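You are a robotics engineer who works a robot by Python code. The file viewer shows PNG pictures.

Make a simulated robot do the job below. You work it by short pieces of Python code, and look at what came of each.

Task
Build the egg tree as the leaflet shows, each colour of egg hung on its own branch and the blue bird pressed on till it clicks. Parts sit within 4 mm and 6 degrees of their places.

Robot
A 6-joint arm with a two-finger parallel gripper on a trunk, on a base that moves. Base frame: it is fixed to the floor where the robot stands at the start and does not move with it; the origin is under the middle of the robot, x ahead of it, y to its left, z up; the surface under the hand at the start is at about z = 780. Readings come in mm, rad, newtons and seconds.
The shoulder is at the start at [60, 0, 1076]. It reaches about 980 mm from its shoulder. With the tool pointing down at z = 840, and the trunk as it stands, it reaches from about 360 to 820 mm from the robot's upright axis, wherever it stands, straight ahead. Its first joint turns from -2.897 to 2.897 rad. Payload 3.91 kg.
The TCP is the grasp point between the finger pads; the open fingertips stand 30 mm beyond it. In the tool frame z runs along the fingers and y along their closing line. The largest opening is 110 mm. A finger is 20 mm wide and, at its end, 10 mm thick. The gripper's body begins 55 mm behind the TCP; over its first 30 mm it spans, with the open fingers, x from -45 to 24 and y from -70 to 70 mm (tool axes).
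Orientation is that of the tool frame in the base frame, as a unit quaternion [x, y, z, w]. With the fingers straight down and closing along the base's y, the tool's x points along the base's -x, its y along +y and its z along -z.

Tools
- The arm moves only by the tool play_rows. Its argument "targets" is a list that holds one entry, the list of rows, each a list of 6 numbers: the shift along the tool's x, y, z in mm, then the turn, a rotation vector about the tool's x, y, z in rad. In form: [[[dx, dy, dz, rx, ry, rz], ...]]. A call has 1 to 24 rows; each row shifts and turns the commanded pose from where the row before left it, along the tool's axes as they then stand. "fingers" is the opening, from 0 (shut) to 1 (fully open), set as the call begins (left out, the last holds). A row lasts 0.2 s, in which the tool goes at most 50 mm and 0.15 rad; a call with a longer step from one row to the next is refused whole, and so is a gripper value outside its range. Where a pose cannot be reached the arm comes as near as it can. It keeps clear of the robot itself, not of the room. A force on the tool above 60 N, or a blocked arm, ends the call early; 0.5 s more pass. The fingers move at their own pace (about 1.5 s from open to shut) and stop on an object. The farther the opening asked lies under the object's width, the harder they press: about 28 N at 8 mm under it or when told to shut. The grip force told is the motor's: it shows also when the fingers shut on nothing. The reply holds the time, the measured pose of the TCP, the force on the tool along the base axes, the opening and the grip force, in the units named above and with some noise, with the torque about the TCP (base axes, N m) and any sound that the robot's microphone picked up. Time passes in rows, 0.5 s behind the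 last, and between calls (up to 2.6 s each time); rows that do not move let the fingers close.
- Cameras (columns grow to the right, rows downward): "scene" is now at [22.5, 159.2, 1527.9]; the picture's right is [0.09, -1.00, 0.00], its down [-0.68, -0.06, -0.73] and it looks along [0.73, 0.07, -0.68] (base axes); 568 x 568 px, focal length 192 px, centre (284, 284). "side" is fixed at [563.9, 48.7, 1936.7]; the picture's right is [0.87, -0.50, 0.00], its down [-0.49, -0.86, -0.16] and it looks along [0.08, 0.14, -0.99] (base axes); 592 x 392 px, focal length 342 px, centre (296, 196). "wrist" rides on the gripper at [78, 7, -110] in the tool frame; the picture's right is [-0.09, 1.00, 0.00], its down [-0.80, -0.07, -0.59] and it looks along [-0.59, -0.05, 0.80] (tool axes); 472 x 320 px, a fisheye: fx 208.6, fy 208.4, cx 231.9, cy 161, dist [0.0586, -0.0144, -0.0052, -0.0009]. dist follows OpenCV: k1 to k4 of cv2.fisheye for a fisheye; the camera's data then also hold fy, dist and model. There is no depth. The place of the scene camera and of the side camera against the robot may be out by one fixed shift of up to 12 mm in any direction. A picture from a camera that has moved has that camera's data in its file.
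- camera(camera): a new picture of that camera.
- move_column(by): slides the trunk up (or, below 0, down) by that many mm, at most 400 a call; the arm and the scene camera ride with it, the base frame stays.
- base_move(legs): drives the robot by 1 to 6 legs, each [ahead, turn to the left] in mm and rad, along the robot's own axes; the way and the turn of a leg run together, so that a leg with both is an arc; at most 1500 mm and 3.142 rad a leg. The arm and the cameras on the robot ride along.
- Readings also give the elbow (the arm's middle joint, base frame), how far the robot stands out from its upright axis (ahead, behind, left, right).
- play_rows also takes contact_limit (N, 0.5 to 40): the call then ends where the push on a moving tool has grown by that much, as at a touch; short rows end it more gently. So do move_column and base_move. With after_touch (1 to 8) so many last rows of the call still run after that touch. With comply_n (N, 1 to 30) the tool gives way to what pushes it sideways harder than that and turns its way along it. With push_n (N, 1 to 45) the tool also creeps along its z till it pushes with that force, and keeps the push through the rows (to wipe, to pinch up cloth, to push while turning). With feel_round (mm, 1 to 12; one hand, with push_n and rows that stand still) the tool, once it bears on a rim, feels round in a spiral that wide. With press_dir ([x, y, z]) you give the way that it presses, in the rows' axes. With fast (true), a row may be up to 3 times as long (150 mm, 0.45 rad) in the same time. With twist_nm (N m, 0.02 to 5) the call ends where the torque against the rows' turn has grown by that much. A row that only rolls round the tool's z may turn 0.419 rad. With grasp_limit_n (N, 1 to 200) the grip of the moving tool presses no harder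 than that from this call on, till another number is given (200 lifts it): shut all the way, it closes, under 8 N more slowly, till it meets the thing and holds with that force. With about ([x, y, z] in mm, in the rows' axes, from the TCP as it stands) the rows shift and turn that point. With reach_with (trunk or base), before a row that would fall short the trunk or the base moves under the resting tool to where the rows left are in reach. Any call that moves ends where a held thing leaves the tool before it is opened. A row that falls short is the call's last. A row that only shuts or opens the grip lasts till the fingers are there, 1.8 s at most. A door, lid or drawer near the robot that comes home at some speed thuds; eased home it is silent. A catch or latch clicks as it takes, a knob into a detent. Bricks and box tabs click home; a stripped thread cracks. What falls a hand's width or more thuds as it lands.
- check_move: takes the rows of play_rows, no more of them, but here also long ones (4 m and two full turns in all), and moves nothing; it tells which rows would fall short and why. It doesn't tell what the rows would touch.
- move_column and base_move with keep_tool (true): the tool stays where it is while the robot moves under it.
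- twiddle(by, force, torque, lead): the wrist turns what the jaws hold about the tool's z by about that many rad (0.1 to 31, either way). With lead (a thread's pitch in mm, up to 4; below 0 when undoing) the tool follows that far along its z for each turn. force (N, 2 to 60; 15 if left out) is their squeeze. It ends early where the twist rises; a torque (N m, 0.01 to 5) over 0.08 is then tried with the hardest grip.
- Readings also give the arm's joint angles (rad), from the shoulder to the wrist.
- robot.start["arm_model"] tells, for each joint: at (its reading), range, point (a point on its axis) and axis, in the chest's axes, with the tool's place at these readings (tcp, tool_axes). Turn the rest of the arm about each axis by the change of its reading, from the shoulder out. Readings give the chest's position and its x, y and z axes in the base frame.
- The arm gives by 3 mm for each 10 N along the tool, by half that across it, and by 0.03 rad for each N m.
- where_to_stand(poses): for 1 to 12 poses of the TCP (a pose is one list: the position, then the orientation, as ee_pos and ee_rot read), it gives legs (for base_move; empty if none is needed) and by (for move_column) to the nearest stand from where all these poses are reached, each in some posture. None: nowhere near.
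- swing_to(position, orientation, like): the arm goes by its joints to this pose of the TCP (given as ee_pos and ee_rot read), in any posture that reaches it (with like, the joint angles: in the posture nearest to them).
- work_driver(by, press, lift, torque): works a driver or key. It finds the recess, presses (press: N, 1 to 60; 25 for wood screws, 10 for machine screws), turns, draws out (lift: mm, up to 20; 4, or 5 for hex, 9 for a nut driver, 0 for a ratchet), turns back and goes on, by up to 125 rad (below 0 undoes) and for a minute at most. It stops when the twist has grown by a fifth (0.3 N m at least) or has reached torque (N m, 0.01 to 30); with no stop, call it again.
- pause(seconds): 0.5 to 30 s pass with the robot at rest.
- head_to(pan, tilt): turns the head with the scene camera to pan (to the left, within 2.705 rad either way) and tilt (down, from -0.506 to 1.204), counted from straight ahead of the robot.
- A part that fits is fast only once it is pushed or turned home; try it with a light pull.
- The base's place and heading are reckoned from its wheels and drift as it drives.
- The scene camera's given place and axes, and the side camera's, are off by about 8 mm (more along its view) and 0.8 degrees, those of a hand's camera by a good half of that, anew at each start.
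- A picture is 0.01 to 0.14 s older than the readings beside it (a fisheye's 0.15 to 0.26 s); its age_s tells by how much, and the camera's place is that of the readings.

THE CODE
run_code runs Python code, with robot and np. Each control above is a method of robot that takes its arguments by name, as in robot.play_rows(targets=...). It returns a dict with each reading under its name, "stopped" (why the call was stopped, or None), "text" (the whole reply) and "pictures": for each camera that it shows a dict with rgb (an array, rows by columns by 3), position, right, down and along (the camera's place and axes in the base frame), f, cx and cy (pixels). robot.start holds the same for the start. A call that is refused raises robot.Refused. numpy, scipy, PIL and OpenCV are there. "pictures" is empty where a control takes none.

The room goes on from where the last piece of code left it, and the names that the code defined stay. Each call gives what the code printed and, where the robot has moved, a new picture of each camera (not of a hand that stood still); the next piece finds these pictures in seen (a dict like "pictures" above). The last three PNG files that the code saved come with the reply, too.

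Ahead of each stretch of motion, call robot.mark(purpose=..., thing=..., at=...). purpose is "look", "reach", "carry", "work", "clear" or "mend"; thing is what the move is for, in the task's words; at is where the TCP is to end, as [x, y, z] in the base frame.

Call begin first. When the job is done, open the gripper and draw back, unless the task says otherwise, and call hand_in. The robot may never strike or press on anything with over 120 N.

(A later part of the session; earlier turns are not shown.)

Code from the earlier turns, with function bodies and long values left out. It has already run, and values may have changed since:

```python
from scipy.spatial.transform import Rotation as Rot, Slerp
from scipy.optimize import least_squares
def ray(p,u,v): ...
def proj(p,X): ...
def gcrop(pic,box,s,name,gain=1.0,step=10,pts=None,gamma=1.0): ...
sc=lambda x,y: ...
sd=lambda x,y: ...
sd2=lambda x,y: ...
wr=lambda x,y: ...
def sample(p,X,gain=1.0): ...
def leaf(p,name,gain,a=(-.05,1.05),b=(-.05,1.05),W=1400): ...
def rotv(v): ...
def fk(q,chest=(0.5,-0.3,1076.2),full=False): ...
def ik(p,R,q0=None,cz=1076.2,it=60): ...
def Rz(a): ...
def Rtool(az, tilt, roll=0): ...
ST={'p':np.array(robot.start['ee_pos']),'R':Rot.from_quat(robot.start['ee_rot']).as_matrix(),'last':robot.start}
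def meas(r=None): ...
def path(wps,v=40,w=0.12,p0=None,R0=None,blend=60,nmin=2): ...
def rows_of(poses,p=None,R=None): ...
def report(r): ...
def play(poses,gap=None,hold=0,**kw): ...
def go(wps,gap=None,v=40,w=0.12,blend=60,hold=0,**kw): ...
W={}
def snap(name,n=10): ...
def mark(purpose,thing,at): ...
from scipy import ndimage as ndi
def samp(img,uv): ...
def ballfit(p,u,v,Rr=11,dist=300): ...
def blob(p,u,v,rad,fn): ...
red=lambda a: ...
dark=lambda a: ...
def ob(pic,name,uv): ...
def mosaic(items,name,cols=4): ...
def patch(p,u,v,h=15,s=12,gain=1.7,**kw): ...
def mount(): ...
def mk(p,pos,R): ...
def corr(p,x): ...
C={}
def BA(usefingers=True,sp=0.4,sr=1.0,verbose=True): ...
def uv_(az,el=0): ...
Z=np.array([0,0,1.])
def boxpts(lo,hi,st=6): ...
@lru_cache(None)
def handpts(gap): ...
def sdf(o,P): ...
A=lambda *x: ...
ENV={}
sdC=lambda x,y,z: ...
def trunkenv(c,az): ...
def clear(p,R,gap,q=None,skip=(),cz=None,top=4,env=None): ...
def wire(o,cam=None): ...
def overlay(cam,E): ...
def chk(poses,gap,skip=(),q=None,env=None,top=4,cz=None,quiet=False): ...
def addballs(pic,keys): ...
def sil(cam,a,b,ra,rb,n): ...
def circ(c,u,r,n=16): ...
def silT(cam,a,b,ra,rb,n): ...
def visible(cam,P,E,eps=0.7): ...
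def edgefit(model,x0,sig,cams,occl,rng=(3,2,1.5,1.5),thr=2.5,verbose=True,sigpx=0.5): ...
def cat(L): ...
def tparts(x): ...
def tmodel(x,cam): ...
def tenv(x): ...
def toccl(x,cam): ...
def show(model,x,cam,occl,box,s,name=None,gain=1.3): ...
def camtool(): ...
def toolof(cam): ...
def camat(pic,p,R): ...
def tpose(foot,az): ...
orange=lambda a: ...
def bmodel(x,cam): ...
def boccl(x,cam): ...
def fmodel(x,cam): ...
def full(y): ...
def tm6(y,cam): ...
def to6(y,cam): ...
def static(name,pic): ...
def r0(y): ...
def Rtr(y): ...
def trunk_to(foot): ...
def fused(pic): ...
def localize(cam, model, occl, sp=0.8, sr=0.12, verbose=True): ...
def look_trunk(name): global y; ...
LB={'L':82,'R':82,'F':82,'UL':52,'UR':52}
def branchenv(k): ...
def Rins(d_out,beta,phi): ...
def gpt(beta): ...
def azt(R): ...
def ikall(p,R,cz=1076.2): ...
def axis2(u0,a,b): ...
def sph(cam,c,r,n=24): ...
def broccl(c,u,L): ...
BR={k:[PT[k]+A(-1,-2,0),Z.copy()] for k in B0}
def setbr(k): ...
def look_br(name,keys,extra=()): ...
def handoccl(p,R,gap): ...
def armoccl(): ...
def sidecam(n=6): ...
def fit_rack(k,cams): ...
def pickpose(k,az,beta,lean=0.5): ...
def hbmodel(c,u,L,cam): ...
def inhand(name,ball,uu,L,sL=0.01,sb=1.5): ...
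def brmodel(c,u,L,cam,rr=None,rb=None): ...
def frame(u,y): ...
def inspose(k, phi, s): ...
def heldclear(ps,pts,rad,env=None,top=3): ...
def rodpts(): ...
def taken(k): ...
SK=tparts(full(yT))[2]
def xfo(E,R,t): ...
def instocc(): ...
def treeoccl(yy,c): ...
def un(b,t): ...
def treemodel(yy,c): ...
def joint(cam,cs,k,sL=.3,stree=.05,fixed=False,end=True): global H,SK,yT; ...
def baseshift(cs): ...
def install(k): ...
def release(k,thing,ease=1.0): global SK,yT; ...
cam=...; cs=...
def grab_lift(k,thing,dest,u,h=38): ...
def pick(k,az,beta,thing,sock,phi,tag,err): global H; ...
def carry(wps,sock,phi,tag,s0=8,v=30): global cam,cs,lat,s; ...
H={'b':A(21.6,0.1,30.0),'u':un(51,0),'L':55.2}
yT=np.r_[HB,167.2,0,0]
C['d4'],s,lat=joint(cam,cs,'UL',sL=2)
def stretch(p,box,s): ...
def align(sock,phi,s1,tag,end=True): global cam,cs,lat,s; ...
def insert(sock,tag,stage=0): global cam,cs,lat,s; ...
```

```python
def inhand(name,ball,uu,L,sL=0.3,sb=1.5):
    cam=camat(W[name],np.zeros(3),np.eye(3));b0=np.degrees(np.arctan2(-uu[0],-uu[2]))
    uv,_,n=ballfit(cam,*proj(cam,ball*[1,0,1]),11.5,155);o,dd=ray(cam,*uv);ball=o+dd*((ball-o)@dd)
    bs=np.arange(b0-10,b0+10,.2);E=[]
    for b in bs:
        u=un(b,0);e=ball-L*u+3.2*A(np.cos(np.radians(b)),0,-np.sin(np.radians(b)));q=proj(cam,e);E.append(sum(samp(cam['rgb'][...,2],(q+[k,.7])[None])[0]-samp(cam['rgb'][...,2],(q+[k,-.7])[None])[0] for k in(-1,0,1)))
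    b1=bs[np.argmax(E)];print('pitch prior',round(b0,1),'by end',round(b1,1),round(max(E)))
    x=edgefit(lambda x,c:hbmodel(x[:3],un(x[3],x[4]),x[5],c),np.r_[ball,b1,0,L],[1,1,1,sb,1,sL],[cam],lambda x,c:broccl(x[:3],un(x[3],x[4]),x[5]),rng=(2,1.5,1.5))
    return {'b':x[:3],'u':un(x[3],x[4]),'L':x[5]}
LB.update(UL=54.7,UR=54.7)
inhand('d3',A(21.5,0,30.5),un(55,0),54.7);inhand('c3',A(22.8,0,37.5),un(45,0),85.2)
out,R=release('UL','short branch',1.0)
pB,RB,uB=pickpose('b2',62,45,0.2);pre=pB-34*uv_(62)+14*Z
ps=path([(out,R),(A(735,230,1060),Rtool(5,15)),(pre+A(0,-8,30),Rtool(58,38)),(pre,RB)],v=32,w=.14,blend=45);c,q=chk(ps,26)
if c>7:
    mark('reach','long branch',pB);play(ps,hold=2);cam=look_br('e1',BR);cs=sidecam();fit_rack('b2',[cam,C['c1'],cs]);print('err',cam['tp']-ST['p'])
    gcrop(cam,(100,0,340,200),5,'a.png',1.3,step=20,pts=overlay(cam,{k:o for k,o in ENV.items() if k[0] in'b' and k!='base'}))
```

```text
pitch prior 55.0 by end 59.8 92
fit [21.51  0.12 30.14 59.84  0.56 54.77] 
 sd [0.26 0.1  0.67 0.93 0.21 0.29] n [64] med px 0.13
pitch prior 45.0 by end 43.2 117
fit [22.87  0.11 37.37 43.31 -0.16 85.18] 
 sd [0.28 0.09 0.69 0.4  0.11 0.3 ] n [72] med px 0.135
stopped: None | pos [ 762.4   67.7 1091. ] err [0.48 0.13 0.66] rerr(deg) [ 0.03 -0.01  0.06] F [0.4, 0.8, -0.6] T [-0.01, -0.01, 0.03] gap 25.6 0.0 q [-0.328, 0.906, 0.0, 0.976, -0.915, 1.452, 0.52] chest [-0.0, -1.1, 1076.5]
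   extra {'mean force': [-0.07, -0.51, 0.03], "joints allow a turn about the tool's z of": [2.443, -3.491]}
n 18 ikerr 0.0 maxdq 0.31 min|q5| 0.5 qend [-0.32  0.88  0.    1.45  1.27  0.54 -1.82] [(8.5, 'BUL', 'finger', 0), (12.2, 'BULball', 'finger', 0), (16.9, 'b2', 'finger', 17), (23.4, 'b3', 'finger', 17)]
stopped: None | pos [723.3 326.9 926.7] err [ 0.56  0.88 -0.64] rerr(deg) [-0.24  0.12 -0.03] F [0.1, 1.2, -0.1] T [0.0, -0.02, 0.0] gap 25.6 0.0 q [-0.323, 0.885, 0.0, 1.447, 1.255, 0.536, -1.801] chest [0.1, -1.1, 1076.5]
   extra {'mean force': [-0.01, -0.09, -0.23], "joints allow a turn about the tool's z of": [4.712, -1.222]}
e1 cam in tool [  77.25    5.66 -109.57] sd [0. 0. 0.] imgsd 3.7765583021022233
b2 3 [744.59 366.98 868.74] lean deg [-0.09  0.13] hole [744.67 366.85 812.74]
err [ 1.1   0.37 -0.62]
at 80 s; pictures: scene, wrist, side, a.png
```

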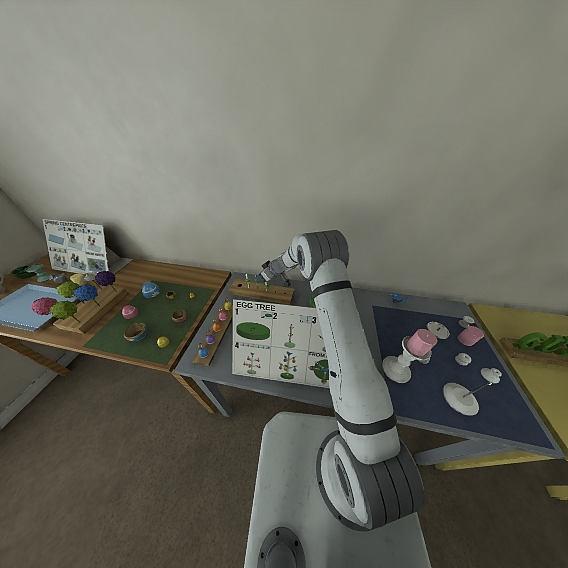

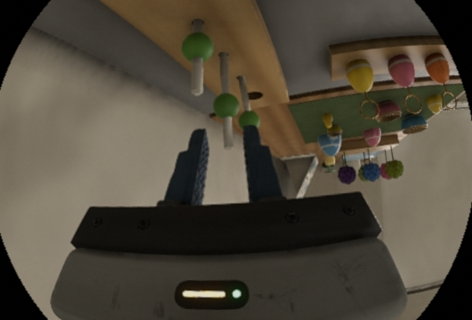

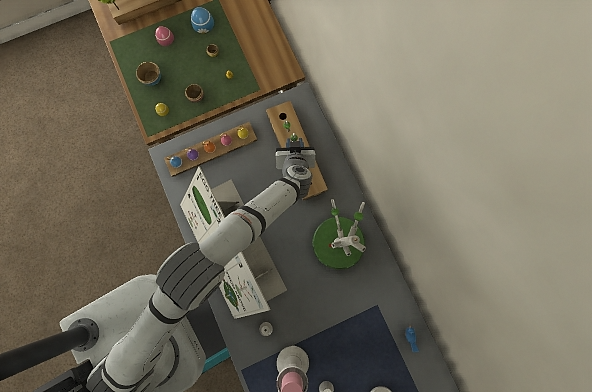

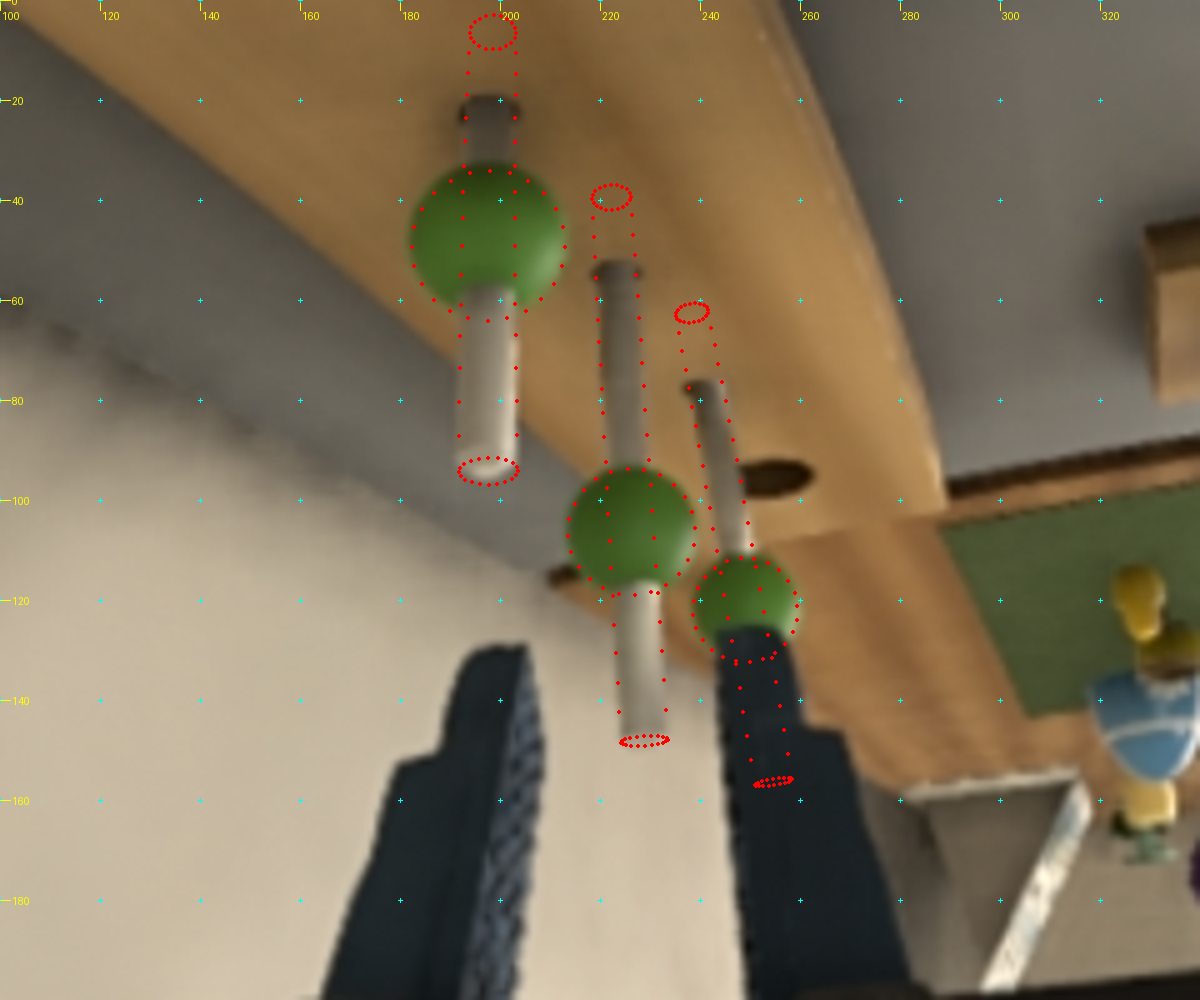

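```python
import inspect,time
def inhand(name,ball,uu,L,sL=0.3,sb=1.5):
    cam=camat(W[name],np.zeros(3),np.eye(3));b0=np.degrees(np.arctan2(-uu[0],-uu[2]))
    uv,_,n=ballfit(cam,*proj(cam,ball*[1,0,1]),11.5,155);o,dd=ray(cam,*uv);ball=o+dd*((ball-o)@dd)
    bs=np.arange(b0-10,b0+10,.2);E=[]
    for b in bs:
        u=un(b,0);e=ball-L*u+3.2*A(np.cos(np.radians(b)),0,-np.sin(np.radians(b)));q=proj(cam,e);E.append(sum(samp(cam['rgb'][...,2],(q+[k,.7])[None])[0]-samp(cam['rgb'][...,2],(q+[k,-.7])[None])[0] for k in(-1,0,1)))
    E=np.array(E);i=np.where(E>0.4*E.max())[0][0]
    while i<len(E)-1 and E[i:i+4].max()>E[i]:i+=1
    b1=bs[i];print('pitch prior',round(b0,1),'by end',round(b1,1),round(E[i]))
    x=edgefit(lambda x,c:hbmodel(x[:3],un(x[3],x[4]),x[5],c),np.r_[ball,b1,0,L],[1,1,1,sb,1,sL],[cam],lambda x,c:broccl(x[:3],un(x[3],x[4]),x[5]),rng=(2,1.5,1.5),verbose=False);print('inhand',x)
    return {'b':x[:3],'u':un(x[3],x[4]),'L':x[5]}
inhand('d3',A(21.5,0,30.5),un(55,0),54.7)
def spheres(gap):
    g=gap/2;S=[(0,s*(g+6),z,11) for s in(-1,1) for z in(22,5,-15,-35)]+[(x,y,z,24) for x in(-8,8) for y in(-52,-26,0,26,52) for z in(-72,-100)]+[(-28,0,-72,24),(81,8,-112,30),(50,8,-125,20)]+[(0,0,z,45) for z in(-140,-175,-205)]
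    return np.array(S,float)
def fastcost(ps,gap,held,q,margin):
    S=spheres(gap)
    if held is not None:S=np.r_[S,np.c_[held[0],held[1]]]
    P=[];pen=0;cz=ST['last']['chest position'][2];dq=0
    for p,R in ps:
        q1,e=ik(p,R,q,cz,8);d=np.abs(q1-q);dq+=np.linalg.norm(d);pen+=3000*max(0,e-.002)+300*max(0,d.max()-.33)+400*max(0,.3-abs(q1[5]))+300*max(0,.55-q1[3])+300*max(0,abs(q1[6])-2.85);q=q1
        J=fk(q,(0.5,-0.3,cz),True)[2];P.append(np.r_[S[:,:3]@R.T+p,np.linspace(J[4],J[3],7)[1:]])
    r=np.r_[S[:,3],[38]*6];n=len(ps);D=np.min([sdf(o,np.concatenate(P)) for o in ENV.values()],0).reshape(n,-1)-r
    return pen+0.6*(np.maximum(0,margin-D.min(1))**2).sum()+25*dq
def plan(pre,mid,post,gap,held=None,v=34,w=.14,margin=30,T=25,seed=0):
    rng=np.random.default_rng(seed);q0=np.array(ST['last']['joint angles']);t0=time.time()
    def cost(mid):
        ps=path(pre+mid+post,v=v,w=w,blend=70);P=np.array([p for p,R in ps])
        return np.linalg.norm(np.diff(P,axis=0),axis=1).sum()+4*len(ps)+fastcost(ps,gap,held,q0,margin)
    best=cost(mid);c0=best;n=0
    while time.time()-t0<T:
        k=rng.integers(len(mid));sc=rng.choice([.3,.6,1.2]);m=list(mid);m[k]=(mid[k][0]+rng.normal(0,18*sc,3),rotv(rng.normal(0,.12*sc,3)*(rng.random()<.6))@mid[k][1]);c=cost(m);n+=1
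        if c<best:best,mid=c,m
    print('plan',n,round(c0),round(best),[(p.round(0),azt(R)) for p,R in mid]);return path(pre+mid+post,v=v,w=w,blend=70)
def mixR(a,b,t): return a@rotv(t*Rot.from_matrix(a.T@b).as_rotvec())
pick('b2',62,45,'long branch','R',-65,'e',A(0.9,0.6,-0.6))
p8,RI=inspose('R',-65,8);R=ST['R']
ps=plan([(ST['p']+A(-12,-2,12),R)],[(A(630,200,1030),mixR(R,RI,.3)),(A(590,-90,1040),mixR(R,RI,.75))],[(inspose('R',-65,28)[0],RI),(p8,RI)],8,rodpts())
c,q=chk(ps,8);print(heldclear(ps,*rodpts(),top=5))
```

```text
pitch prior 55.0 by end 49.6 67
inhand [21.66  0.16 29.6  48.92 -0.15 54.62]
n 4 ikerr 0.0 maxdq 0.04 min|q5| 0.52 qend [-0.36  0.96  0.    1.33  1.2   0.52 -1.71] [(22.5, 'b1', 'finger', 3), (25.1, 'b3', 'finger', 0), (27.4, 'b1ball', 'finger', 3), (49.1, 'b3ball', 'finger', 0)]
stopped: None | pos [739.1 357.  911.7] err [ 0.27 -0.01 -0.78] rerr(deg) [0.17 0.   0.1 ] F [0.7, 0.5, -0.1] T [0.01, -0.01, 0.0] gap 21.6 0.1 q [-0.358, 0.962, 0.0, 1.332, 1.21, 0.527, -1.716] chest [-0.0, -1.0, 1076.5]
   extra {'mean force': [-0.07, 0.51, 0.34], "joints allow a turn about the tool's z of": [4.712, -1.222]}
e2 cam in tool [  76.55    6.65 -110.31] sd [0. 0. 0.] imgsd 3.6789873637796093
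b2 1 [743.34 366.41 869.97] lean deg [0.31 0.32] hole [743.04 366.09 813.97]
ball in tool [22.61  0.92 37.33] [23.  0. 38.] hole [69.73  0.93 83.55]
stopped: None | pos [739.1 356.8 911.7] err [ 1.09 -0.65 -0.78] rerr(deg) [0.17 0.   0.1 ] F [-0.1, 0.0, -0.2] T [0.01, 0.01, -0.01] gap 21.6 0.0 q [-0.358, 0.962, 0.0, 1.333, 1.21, 0.527, -1.717] chest [-0.0, -1.0, 1076.5]
   extra {"joints allow a turn about the tool's z of": [4.712, -1.222]}
stopped: None | pos [737.8 357.5 911.3] err [-0.21  0.05 -1.18] rerr(deg) [ 0.19  0.06 -0.05] F [0.6, -0.9, 0.5] T [0.0, 0.02, 0.01] gap 6.3 27.8 q [-0.358, 0.962, 0.0, 1.337, 1.213, 0.525, -1.721] chest [0.1, -1.0, 1076.5]
   extra {'mean force': [0.0, -0.13, -0.03], "joints allow a turn about the tool's z of": [4.712, -1.222]}
stopped: None | pos [736.6 357.6 951.7] err [-1.42  0.1   1.22] rerr(deg) [ 0.32 -0.03  0.11] F [-0.2, -0.2, -0.4] T [0.0, -0.04, 0.02] gap 6.3 28.0 q [-0.36, 0.899, 0.0, 1.34, 1.122, 0.548, -1.616] chest [-0.0, -1.1, 1076.5]
   extra {"joints allow a turn about the tool's z of": [4.538, -1.396]}
e3 cam in tool [  77.16    4.69 -109.55] sd [0. 0. 0.] imgsd 3.6124337084577016
pitch prior 45.4 by end 44.8 80
inhand [22.52  0.23 35.69 44.38 -0.12 85.19]
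plan 1154 2865 1155 [(array([ 675.,  258., 1000.]), array([70., 50.])), (array([ 613., -136., 1046.]), array([28., 50.]))]
n 21 ikerr 0.0 maxdq 0.1 min|q5| 0.54 qend [ 0.43  0.52  0.    1.94  1.6   0.6  -0.76] [(14.8, 'trunk2', 'body', 9), (18.1, 'sUL', 'body', 9), (24.3, 'sUR', 'body', 9), (36.2, 'leaflet', 'cam', 13)]
[(7.0, 'sR', 20), (19.3, 'rack', 0), (28.3, 'b3ball', 1), (28.3, 'trunk', 20), (31.0, 'sF', 15)]
at 85 s; pictures: scene, wrist, side
```

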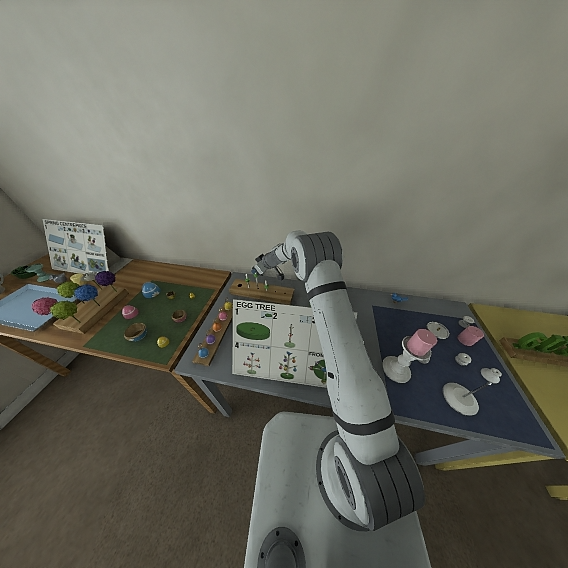

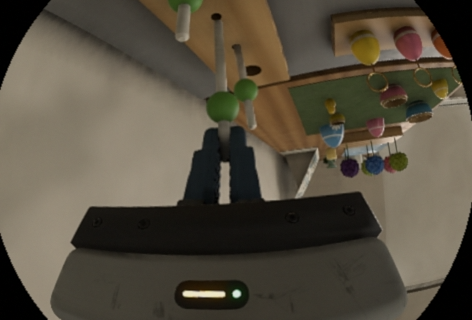

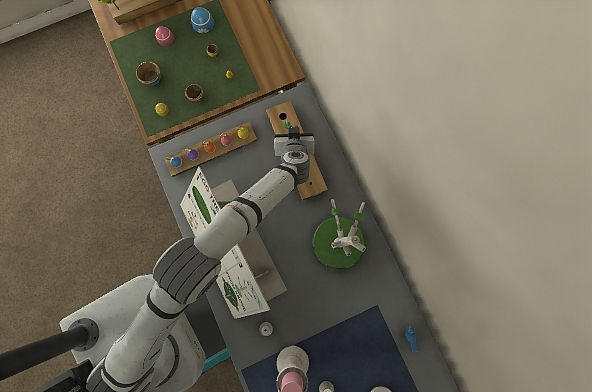

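```python
def spheres(gap):
    g=gap/2;S=[(0,s*(g+6),z,11) for s in(-1,1) for z in(22,5,-15,-35)]+[(x,y,z,24) for x in(-29,10) for y in(-55,-19,19,55) for z in(-70,-100)]+[(81,8,-112,32),(50,8,-125,20)]+[(0,0,z,45) for z in(-140,-175,-205)]
    return np.array(S,float)
def dense(ps,n=3):
    out=[];a=(ST['p'],ST['R'])
    for b in ps:
        out+=[(a[0]+(b[0]-a[0])*t,mixR(a[1],b[1],t)) for t in np.arange(1,n+1)/n];a=b
    return out
def jointms(sock,tag):
    # try several starting pitches against the side picture's brightness, then fit
    global cam,cs,s,lat,H
    cam=look_br(tag,BR);cs=sidecam();b0=np.degrees(np.arctan2(-H['u'][0],-H['u'][2]));bs=np.arange(b0-9,b0+9,.3)
    sc_=[samp(cs['rgb'][...,2],proj(cs,cam['tp']+(H['b']-np.outer(np.linspace(20,H['L']-4,14),un(b,0)))@cam['tR'].T)).mean() for b in bs]
    b1=bs[np.argmax(sc_)];print('pitch by side',round(b1,1),'was',round(b0,1))
    if abs(b1-b0)>2.5: H['u']=un(b1,0)
    C[tag],s,lat=joint(cam,cs,sock)
ps=plan([(ST['p']+A(-12,-2,12),R)],[(A(630,220,1010),mixR(R,RI,.15)),(A(600,-120,1046),mixR(R,RI,.8))],[(inspose('R',-65,28)[0],RI),(p8,RI)],8,rodpts(),margin=34)
c,q=chk(dense(ps),8);h=heldclear(dense(ps[:-3]),*rodpts(),top=5);print(h)
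if c>22 and min(x[0] for x in h if x[1]!='rack')>15:
    r=play(ps,hold=2);jointms('R','e4')
```

```text
plan 1104 3148 1443 [(array([ 653.,  256., 1049.]), array([62., 55.])), (array([ 609., -137., 1056.]), array([43., 53.]))]
n 69 ikerr 0.0 maxdq 0.04 min|q5| 0.54 qend [ 0.43  0.52  0.    1.94  1.6   0.6  -0.76] [(34.3, 'trunk2', 'body', 34), (39.1, 'b1', 'finger', 0), (39.7, 'sUR', 'body', 35), (42.9, 'sUL', 'body', 34)]
[(13.2, 'rack', 0), (31.5, 'b3ball', 4), (35.3, 'b1ball', 0), (35.7, 'b1', 0), (36.8, 'b3', 5)]
stopped: None | pos [ 658.7 -142.6 1016.9] err [0.36 1.26 1.33] rerr(deg) [0.11 0.1  0.21] F [-0.4, -0.7, -1.1] T [0.03, -0.02, 0.01] gap 6.3 27.8 q [0.424, 0.513, 0.0, 1.937, 1.59, 0.604, -0.756] chest [-0.0, -1.2, 1076.5]
   extra {'mean force': [0.07, 0.23, -0.28], "joints allow a turn about the tool's z of": [3.665, -2.269]}
e4 cam in tool [  79.22    7.15 -108.23] sd [0. 0. 0.] imgsd 2.8736870669206036
pitch by side 47.7 was 44.4
dtool [-0.68 -1.16 -1.14 -0.   -0.22 -0.01] inhand [22.58  0.16 35.5  45.99  0.06 88.83] tree [700.27  -0.25 813.09 166.94   0.08  -0.08]
end s 3.38 lateral h,v [-3.06  2.26] angle h,v [ 1.39 -0.91] tool err [-0.45  1.13 -0.17]
at 90 s; pictures: scene, wrist, side, a.png
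```

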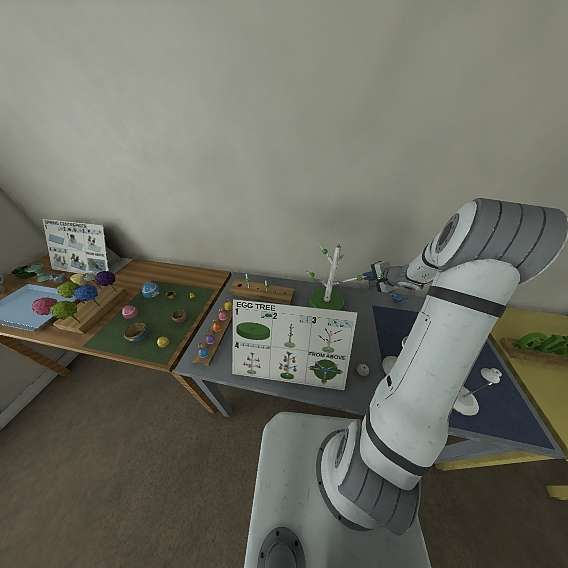

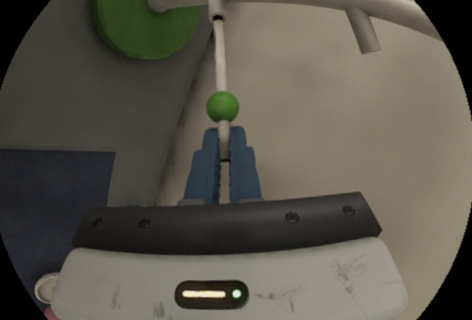

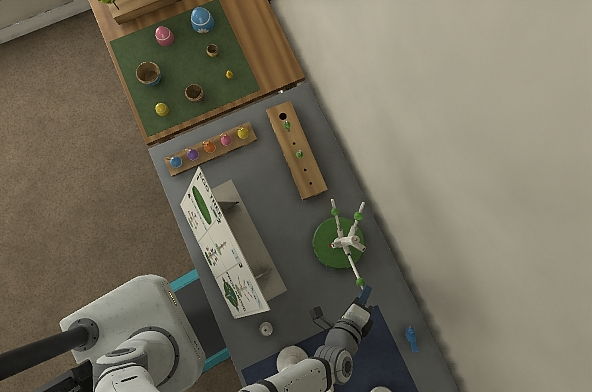

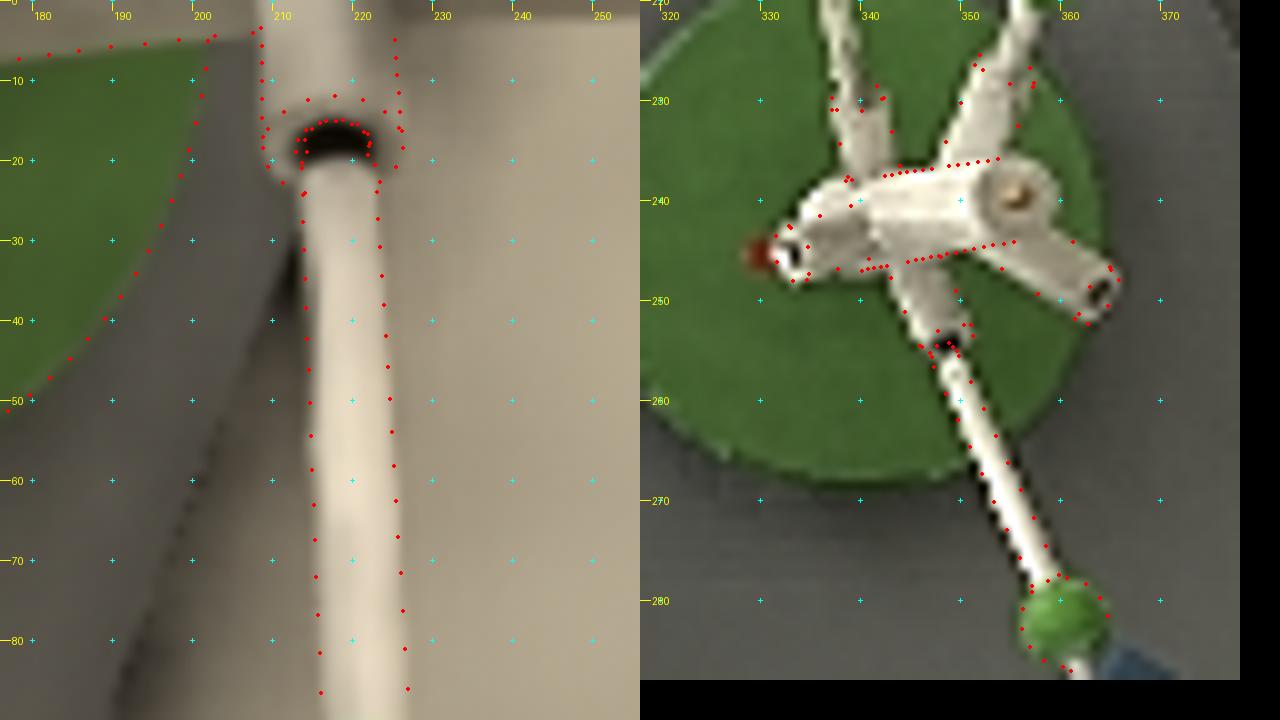

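```python
def edgefit(model,x0,sig,cams,occl,rng=(3,2,1.5,1.5),thr=2.5,verbose=True,sigpx=0.5):
    x=np.array(x0,float);x0=x.copy();sig=np.array(sig,float)
    for rg0 in rng:
        M=[]
        for cam in cams:
            rg=rg0 if 'tp' in cam else min(rg0,1.25)
            P,N,T=model(x,cam);ok=visible(cam,P,occl(x,cam));uv=proj(cam,P);t=proj(cam,P+0.1*T)-uv;t/=np.linalg.norm(t,axis=1,keepdims=True);n=np.c_[-t[:,1],t[:,0]]
            s=np.arange(-rg,rg+.01,.125);img=cam['rgb']
            if 'spl' not in cam: cam['spl']=[ndi.spline_filter(img[...,k]) for k in range(3)]
            def sm(q): return np.stack([ndi.map_coordinates(c,[q[...,1]-.5,q[...,0]-.5],order=3,prefilter=False,mode='mirror') for c in cam['spl']],-1)
            q=uv[:,None]+n[:,None]*s[None,:,None]
            g=np.linalg.norm(sum(sm(q+.6*n[:,None]+k*t[:,None])-sm(q-.6*n[:,None]+k*t[:,None]) for k in(-.8,0,.8))/3,axis=-1)
            k=g.argmax(1);ok&=(k>0)&(k<len(s)-1)&(g.max(1)>thr)
            M.append((ok,(uv+n*s[k][:,None])[ok],n[ok],np.clip(g.max(1)[ok]/12,0.2,1)))
        def res(x):
            e=np.concatenate([((proj(c,model(x,c)[0][m[0]])-m[1])*m[2]).sum(1)*m[3]/sigpx for c,m in zip(cams,M)])
            return np.r_[np.sign(e)*1.2*np.sqrt(np.log1p((e/1.2)**2)),(x-x0)/sig]
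        so=least_squares(res,x,x_scale=np.minimum(sig,1),max_nfev=25);x=so.x
    sd_=np.sqrt(np.abs(np.diag(np.linalg.pinv(so.jac.T@so.jac))))
    if verbose: print('fit',x,'\n sd',sd_,'n',[int(m[0].sum()) for m in M],'med px',np.median(np.abs(so.fun[:-len(x)])).round(2)*sigpx)
    return x
H={'b':A(22.55,0.2,36.3),'u':un(44.4,-0.1),'L':85.2}
C['e4'],s,lat=joint(cam,cs,'R',sL=.2)
```

```text
dtool [-0.86 -0.99 -0.88 -0.07 -0.16 -0.04] inhand [22.66  0.18 35.26 44.43 -0.05 85.12] tree [700.26  -0.25 813.1  166.88   0.04  -0.11]
end s 7.25 lateral h,v [-1.19  1.22] angle h,v [ 0.1 -0.1] tool err [-0.63  1.29  0.08]
at 90 s; pictures: a.png
```

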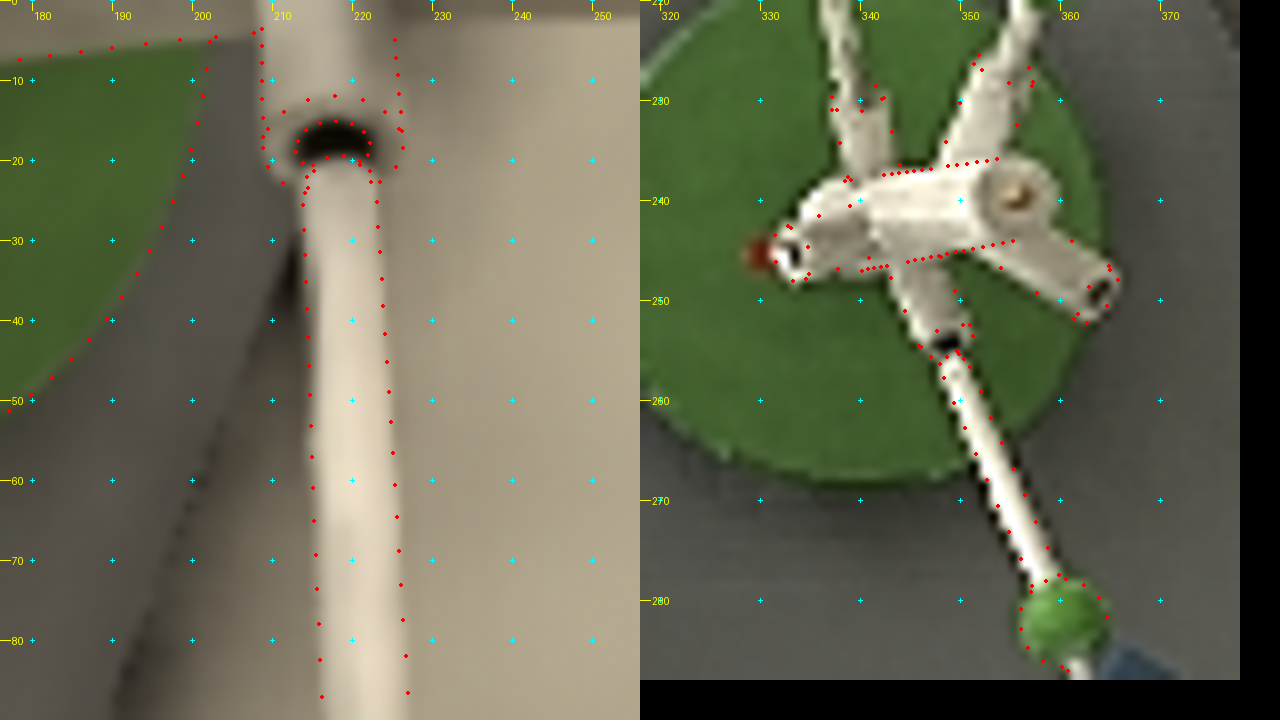

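```python
mark('work','long branch into the lower right socket',inspose('R',-65,-24)[0])
insert('R','e')
```

```text
stopped: stopped in row 8: the force on the tool changed by as much as was asked; the commanded pose now lies on the row's line, as far along as the tool got | pos [ 659.8 -136.3 1008.9] err [-2.89 -5.79  3.5 ] rerr(deg) [0.11 0.1  0.21] F [-0.2, 0.0, 0.7] T [0.04, -0.01, 0.01] gap 6.3 28.2 q [0.41, 0.525, 0.0, 1.939, 1.623, 0.595, -0.782] chest [-0.1, -1.0, 1076.4]
   extra {"joints allow a turn about the tool's z of": [3.665, -2.094], 'stopped in row 8': "the force on the tool changed by as much as was asked; the commanded pose now lies on the row's line, as far along as the tool got"}
e6 cam in tool [  76.78    8.68 -108.95] sd [0. 0. 0.] imgsd 3.394062498699019
dtool [ 0.4   0.14 -0.52 -0.12 -0.17  0.01] inhand [22.69  0.29 35.27 45.05  0.22 85.12] tree [700.25  -0.25 813.11 166.49   0.13  -0.09]
end s -2.47 lateral h,v [-0.32  0.08] angle h,v [ 0.91 -0.44] tool err [0.95 0.29 0.02]
Traceback (most recent call last):
  File "code49", line 3, in <module>
    insert('R','e')
    ~~~~~~^^^^^^^^^
  File "code44", line 10, in insert
    assert not r['stopped'] and s<-7 and np.abs(yT-y0)[4:].max()<1.0 and np.linalg.norm(r['wrist_force'])<2.2
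           ^^^^^^^^^^^^^^^^^^^^^^^^^^^^^^^^^^^^^^^^^^^^^^^^^^^^^^^^^^^^^^^^^^^^^^^^^^^^^^^^^^^^^^^^^^^^^^^^^^
AssertionError
at 92 s; pictures: scene, wrist, side, a.png
```

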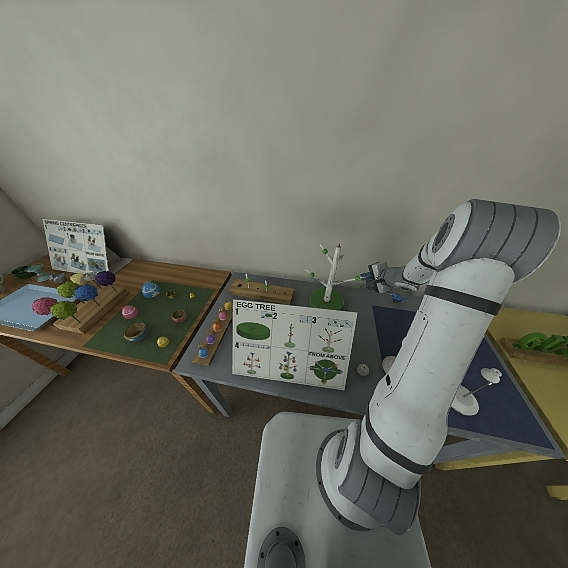

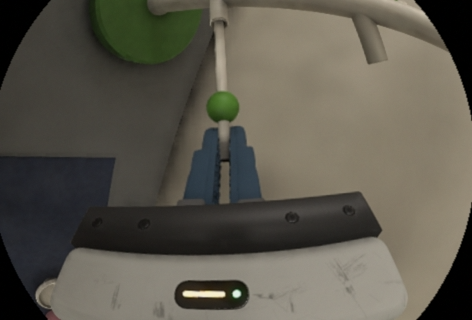

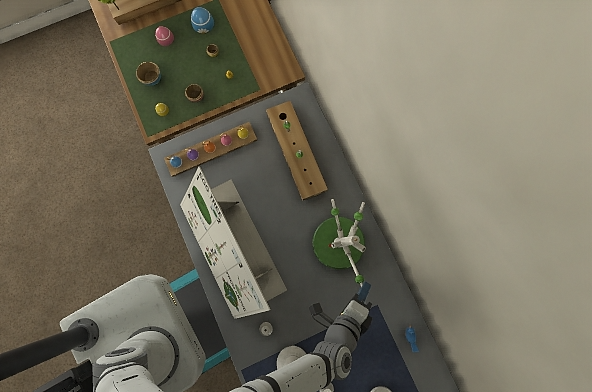

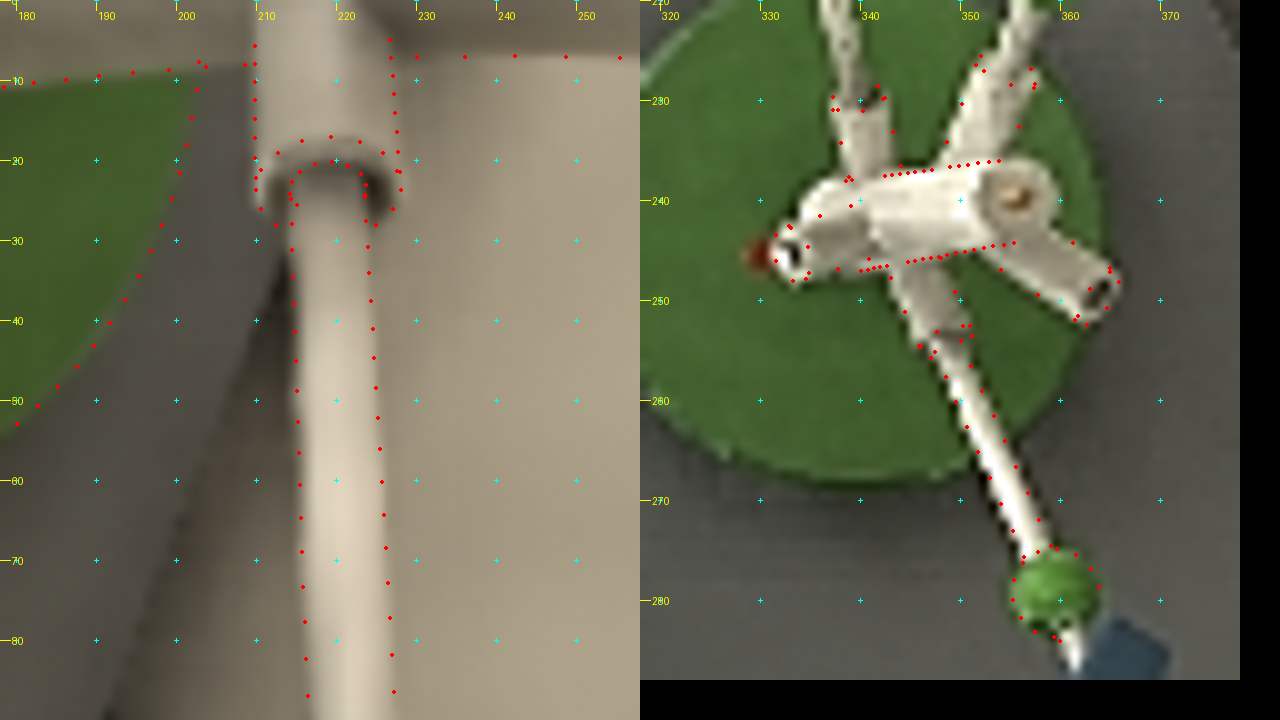

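```python
def insert(sock,tag,stage=0):
    global cam,cs,s,lat
    d=SK[sock][1];R=ST['R'];y0=yT.copy()
    if stage<=1:
        p=ST['p']-lat*(1 if stage==0 else .5)
        ts=np.r_[np.linspace(0,s-1,4)[1:],s+A(0.2,1.3,2.4,3.5,5,7.5,10)] if stage==0 else np.arange(1.5,s+12,1.5)
        r=play([(p-t*d,R) for t in ts],contact_limit=5,hold=1);ST['R']=R
        cam=look_br(tag+'6',BR);cs=sidecam();C[tag+'6'],s,lat=joint(cam,cs,sock,end=False,sL=.01)
        assert not r['stopped'] and s<-7 and np.abs(yT-y0)[4:].max()<1.0 and np.linalg.norm(r['wrist_force'])<2.5
    p=ST['p']-0.5*lat
    r=play([(p-t*d,R) for t in np.r_[np.linspace(0,s+21,5)[1:],s+A(22.5,23.5,24.5,25.3,26)]],contact_limit=3.2,hold=3);ST['R']=R
    cam=look_br(tag+'7',BR);cs=sidecam();C[tag+'7'],s,lat=joint(cam,cs,sock,end=False,sL=.01);print('base shift',baseshift(cs))
insert('R','e',1)
```

```text
stopped: None | pos [ 663.8 -128.7 1003.5] err [ 2.06  0.23 -0.62] rerr(deg) [0.23 0.09 0.15] F [-0.2, -0.7, -0.2] T [0.03, 0.05, 0.03] gap 6.3 28.0 q [0.394, 0.536, 0.0, 1.943, 1.655, 0.586, -0.805] chest [-0.0, -1.0, 1076.5]
   extra {"joints allow a turn about the tool's z of": [3.84, -2.094]}
e6 cam in tool [  78.72    8.52 -109.71] sd [0. 0. 0.] imgsd 6.207555419536705
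dtool [-0.26 -0.57 -0.57 -0.2  -0.11  0.01] inhand [22.62  0.25 35.54 44.95  0.33 85.12] tree [700.25  -0.25 813.12 166.85   0.24   0.11]
end s -12.3 lateral h,v [ 0.29 -0.1 ] angle h,v [ 0.32 -0.44] tool err [ 1.67  0.53 -0.44]
stopped: None | pos [ 667.6 -118.2  998.2] err [ 3.27 -0.65  1.27] rerr(deg) [ 0.51 -0.13  0.28] F [-0.2, -0.4, 2.0] T [0.13, -0.02, 0.02] gap 6.3 28.3 q [0.374, 0.548, 0.0, 1.944, 1.696, 0.579, -0.834] chest [-0.3, -1.2, 1076.5]
   extra {'mean force': [-0.48, -0.7, 2.32], "joints allow a turn about the tool's z of": [3.84, -2.094]}
e7 cam in tool [  78.16    7.88 -108.71] sd [0. 0. 0.] imgsd 3.7047029166526455
dtool [-0.52 -1.11 -0.88 -0.1  -0.06  0.01] inhand [22.63  0.22 35.5  45.07  0.27 85.12] tree [700.25  -0.24 813.13 167.07   0.     0.54]
end s -23.83 lateral h,v [0.53 0.32] angle h,v [ 0.17 -1.13] tool err [ 2.84 -1.16  0.47]
base shift [-0.41  0.03  0.  ]
at 96 s; pictures: scene, wrist, side, a.png
```

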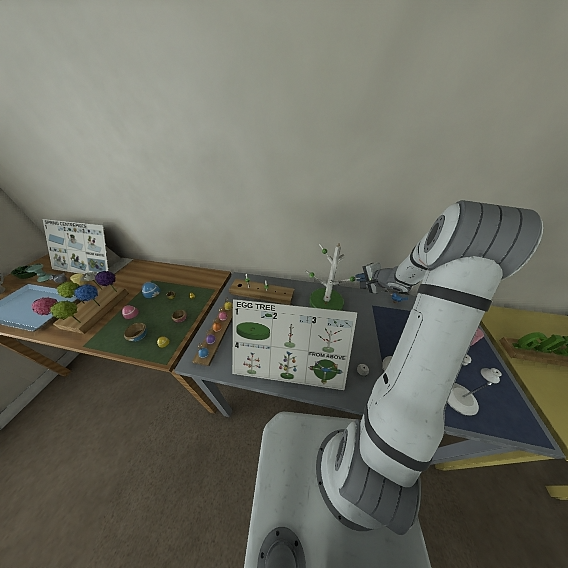

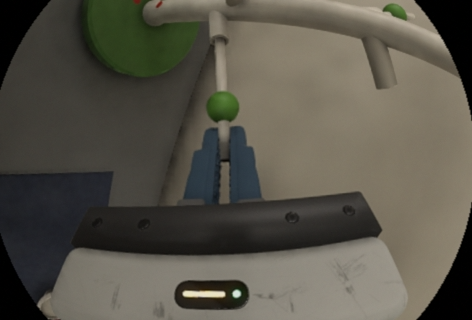

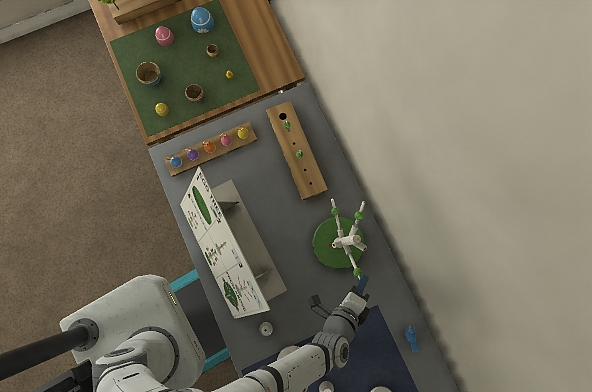

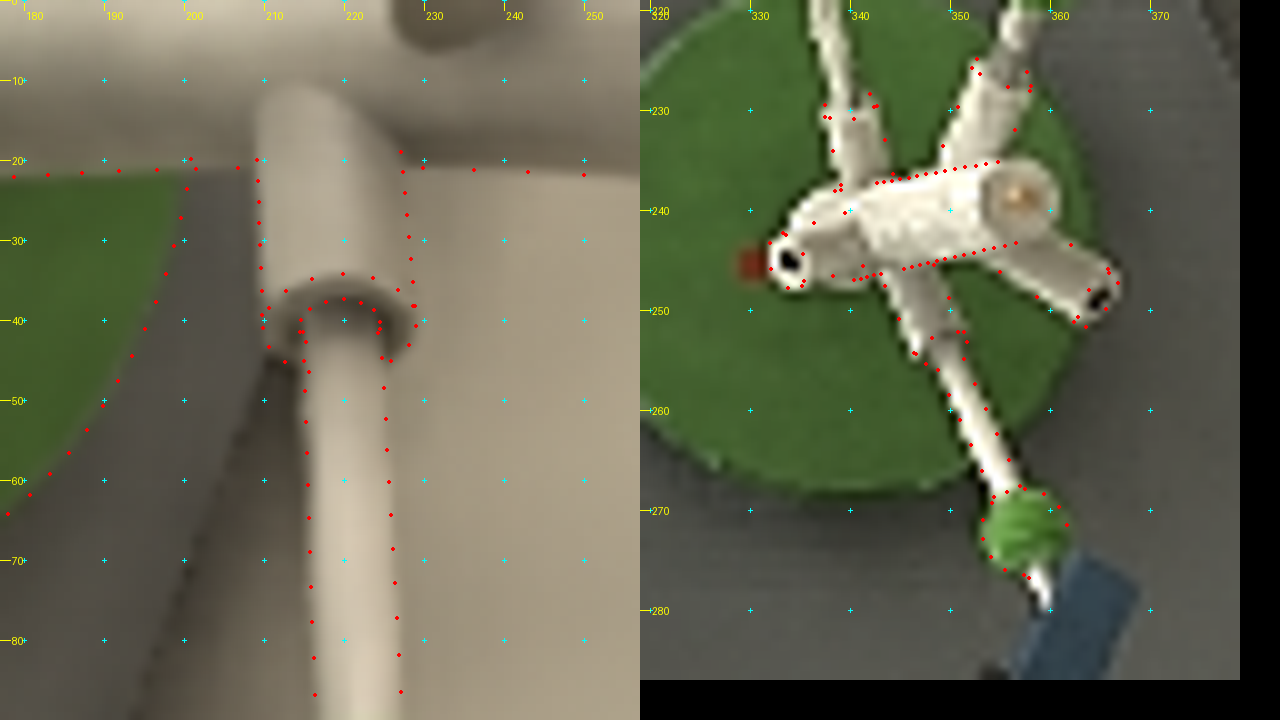

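```python
out,R=release('R','long branch',1.0)
pB,RB,uB=pickpose('b3',60,45,0.2);pre=pB-34*uv_(60)+14*Z
ps=plan([(out,R)],[(A(590,-90,1050),mixR(R,RB,.3)),(A(630,200,1020),mixR(R,RB,.85))],[(pre,RB)],26,margin=34,T=20);c,q=chk(dense(ps),26,top=6)
c2,_=chk(dense(ps)[9:-6],26)
if c>7 and c2>20:
    mark('reach','short branch',pB);play(ps,hold=2);cam=look_br('f1',BR);cs=sidecam();fit_rack('b3',[cam,C['d1'],cs]);print('err',cam['tp']-ST['p'])
    gcrop(cam,(100,0,340,200),4,'a.png',1.3,step=20,pts=overlay(cam,{k:o for k,o in ENV.items() if k[0] in'b' and k!='base'}))
```

```text
stopped: None | pos [ 666.5 -119.5  998. ] err [ 2.35 -1.12  0.54] rerr(deg) [-0.2  -0.12  0.21] F [-0.3, 1.4, -0.6] T [0.05, -0.02, 0.0] gap 25.7 0.1 q [0.374, 0.545, 0.0, 1.95, 1.702, 0.574, -0.845] chest [-0.0, -1.1, 1076.5]
   extra {'mean force': [0.14, 0.54, -0.33], "joints allow a turn about the tool's z of": [3.84, -2.094]}
plan 1044 3776 1603 [(array([ 618., -138., 1069.]), array([24., 53.])), (array([ 641.,  191., 1036.]), array([35., 39.]))]
n 63 ikerr 0.0 maxdq 0.04 min|q5| 0.31 qend [-0.26  0.88  0.    1.56  1.42  0.53 -2.01] [(7.1, 'BR', 'finger', 0), (9.4, 'BRball', 'finger', 0), (17.3, 'b3', 'finger', 62), (29.9, 'trunk2', 'body', 33), (30.2, 'BL', 'body', 58), (32.4, 'b3ball', 'finger', 62)]
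n 48 ikerr 0.0 maxdq 0.17 min|q5| 0.31 qend [-0.25  0.77  0.    1.67  1.42  0.47 -1.99] [(29.9, 'trunk2', 'body', 24), (34.7, 'BL', 'body', 47), (37.8, 'sUL', 'finger', 17), (39.8, 'leaflet', 'cam', 14)]
stopped: None | pos [714.  278.7 900.2] err [0.   0.78 2.82] rerr(deg) [-0.05 -0.08 -0.03] F [-0.1, -0.2, -0.8] T [0.03, 0.0, 0.02] gap 25.7 0.0 q [-0.258, 0.881, 0.0, 1.552, 1.407, 0.532, -2.0] chest [-0.2, -1.1, 1076.5]
   extra {'mean force': [0.43, 0.2, 0.3], "joints allow a turn about the tool's z of": [4.887, -0.873]}
f1 cam in tool [  77.32    5.85 -108.39] sd [0. 0. 0.] imgsd 2.613030953807728
b3 3 [734.51 314.92 840.68] lean deg [-0.58 -0.07] hole [734.78 314.95 814.69]
err [0.75 0.58 2.44]
at 102 s; pictures: scene, wrist, side, a.png
```

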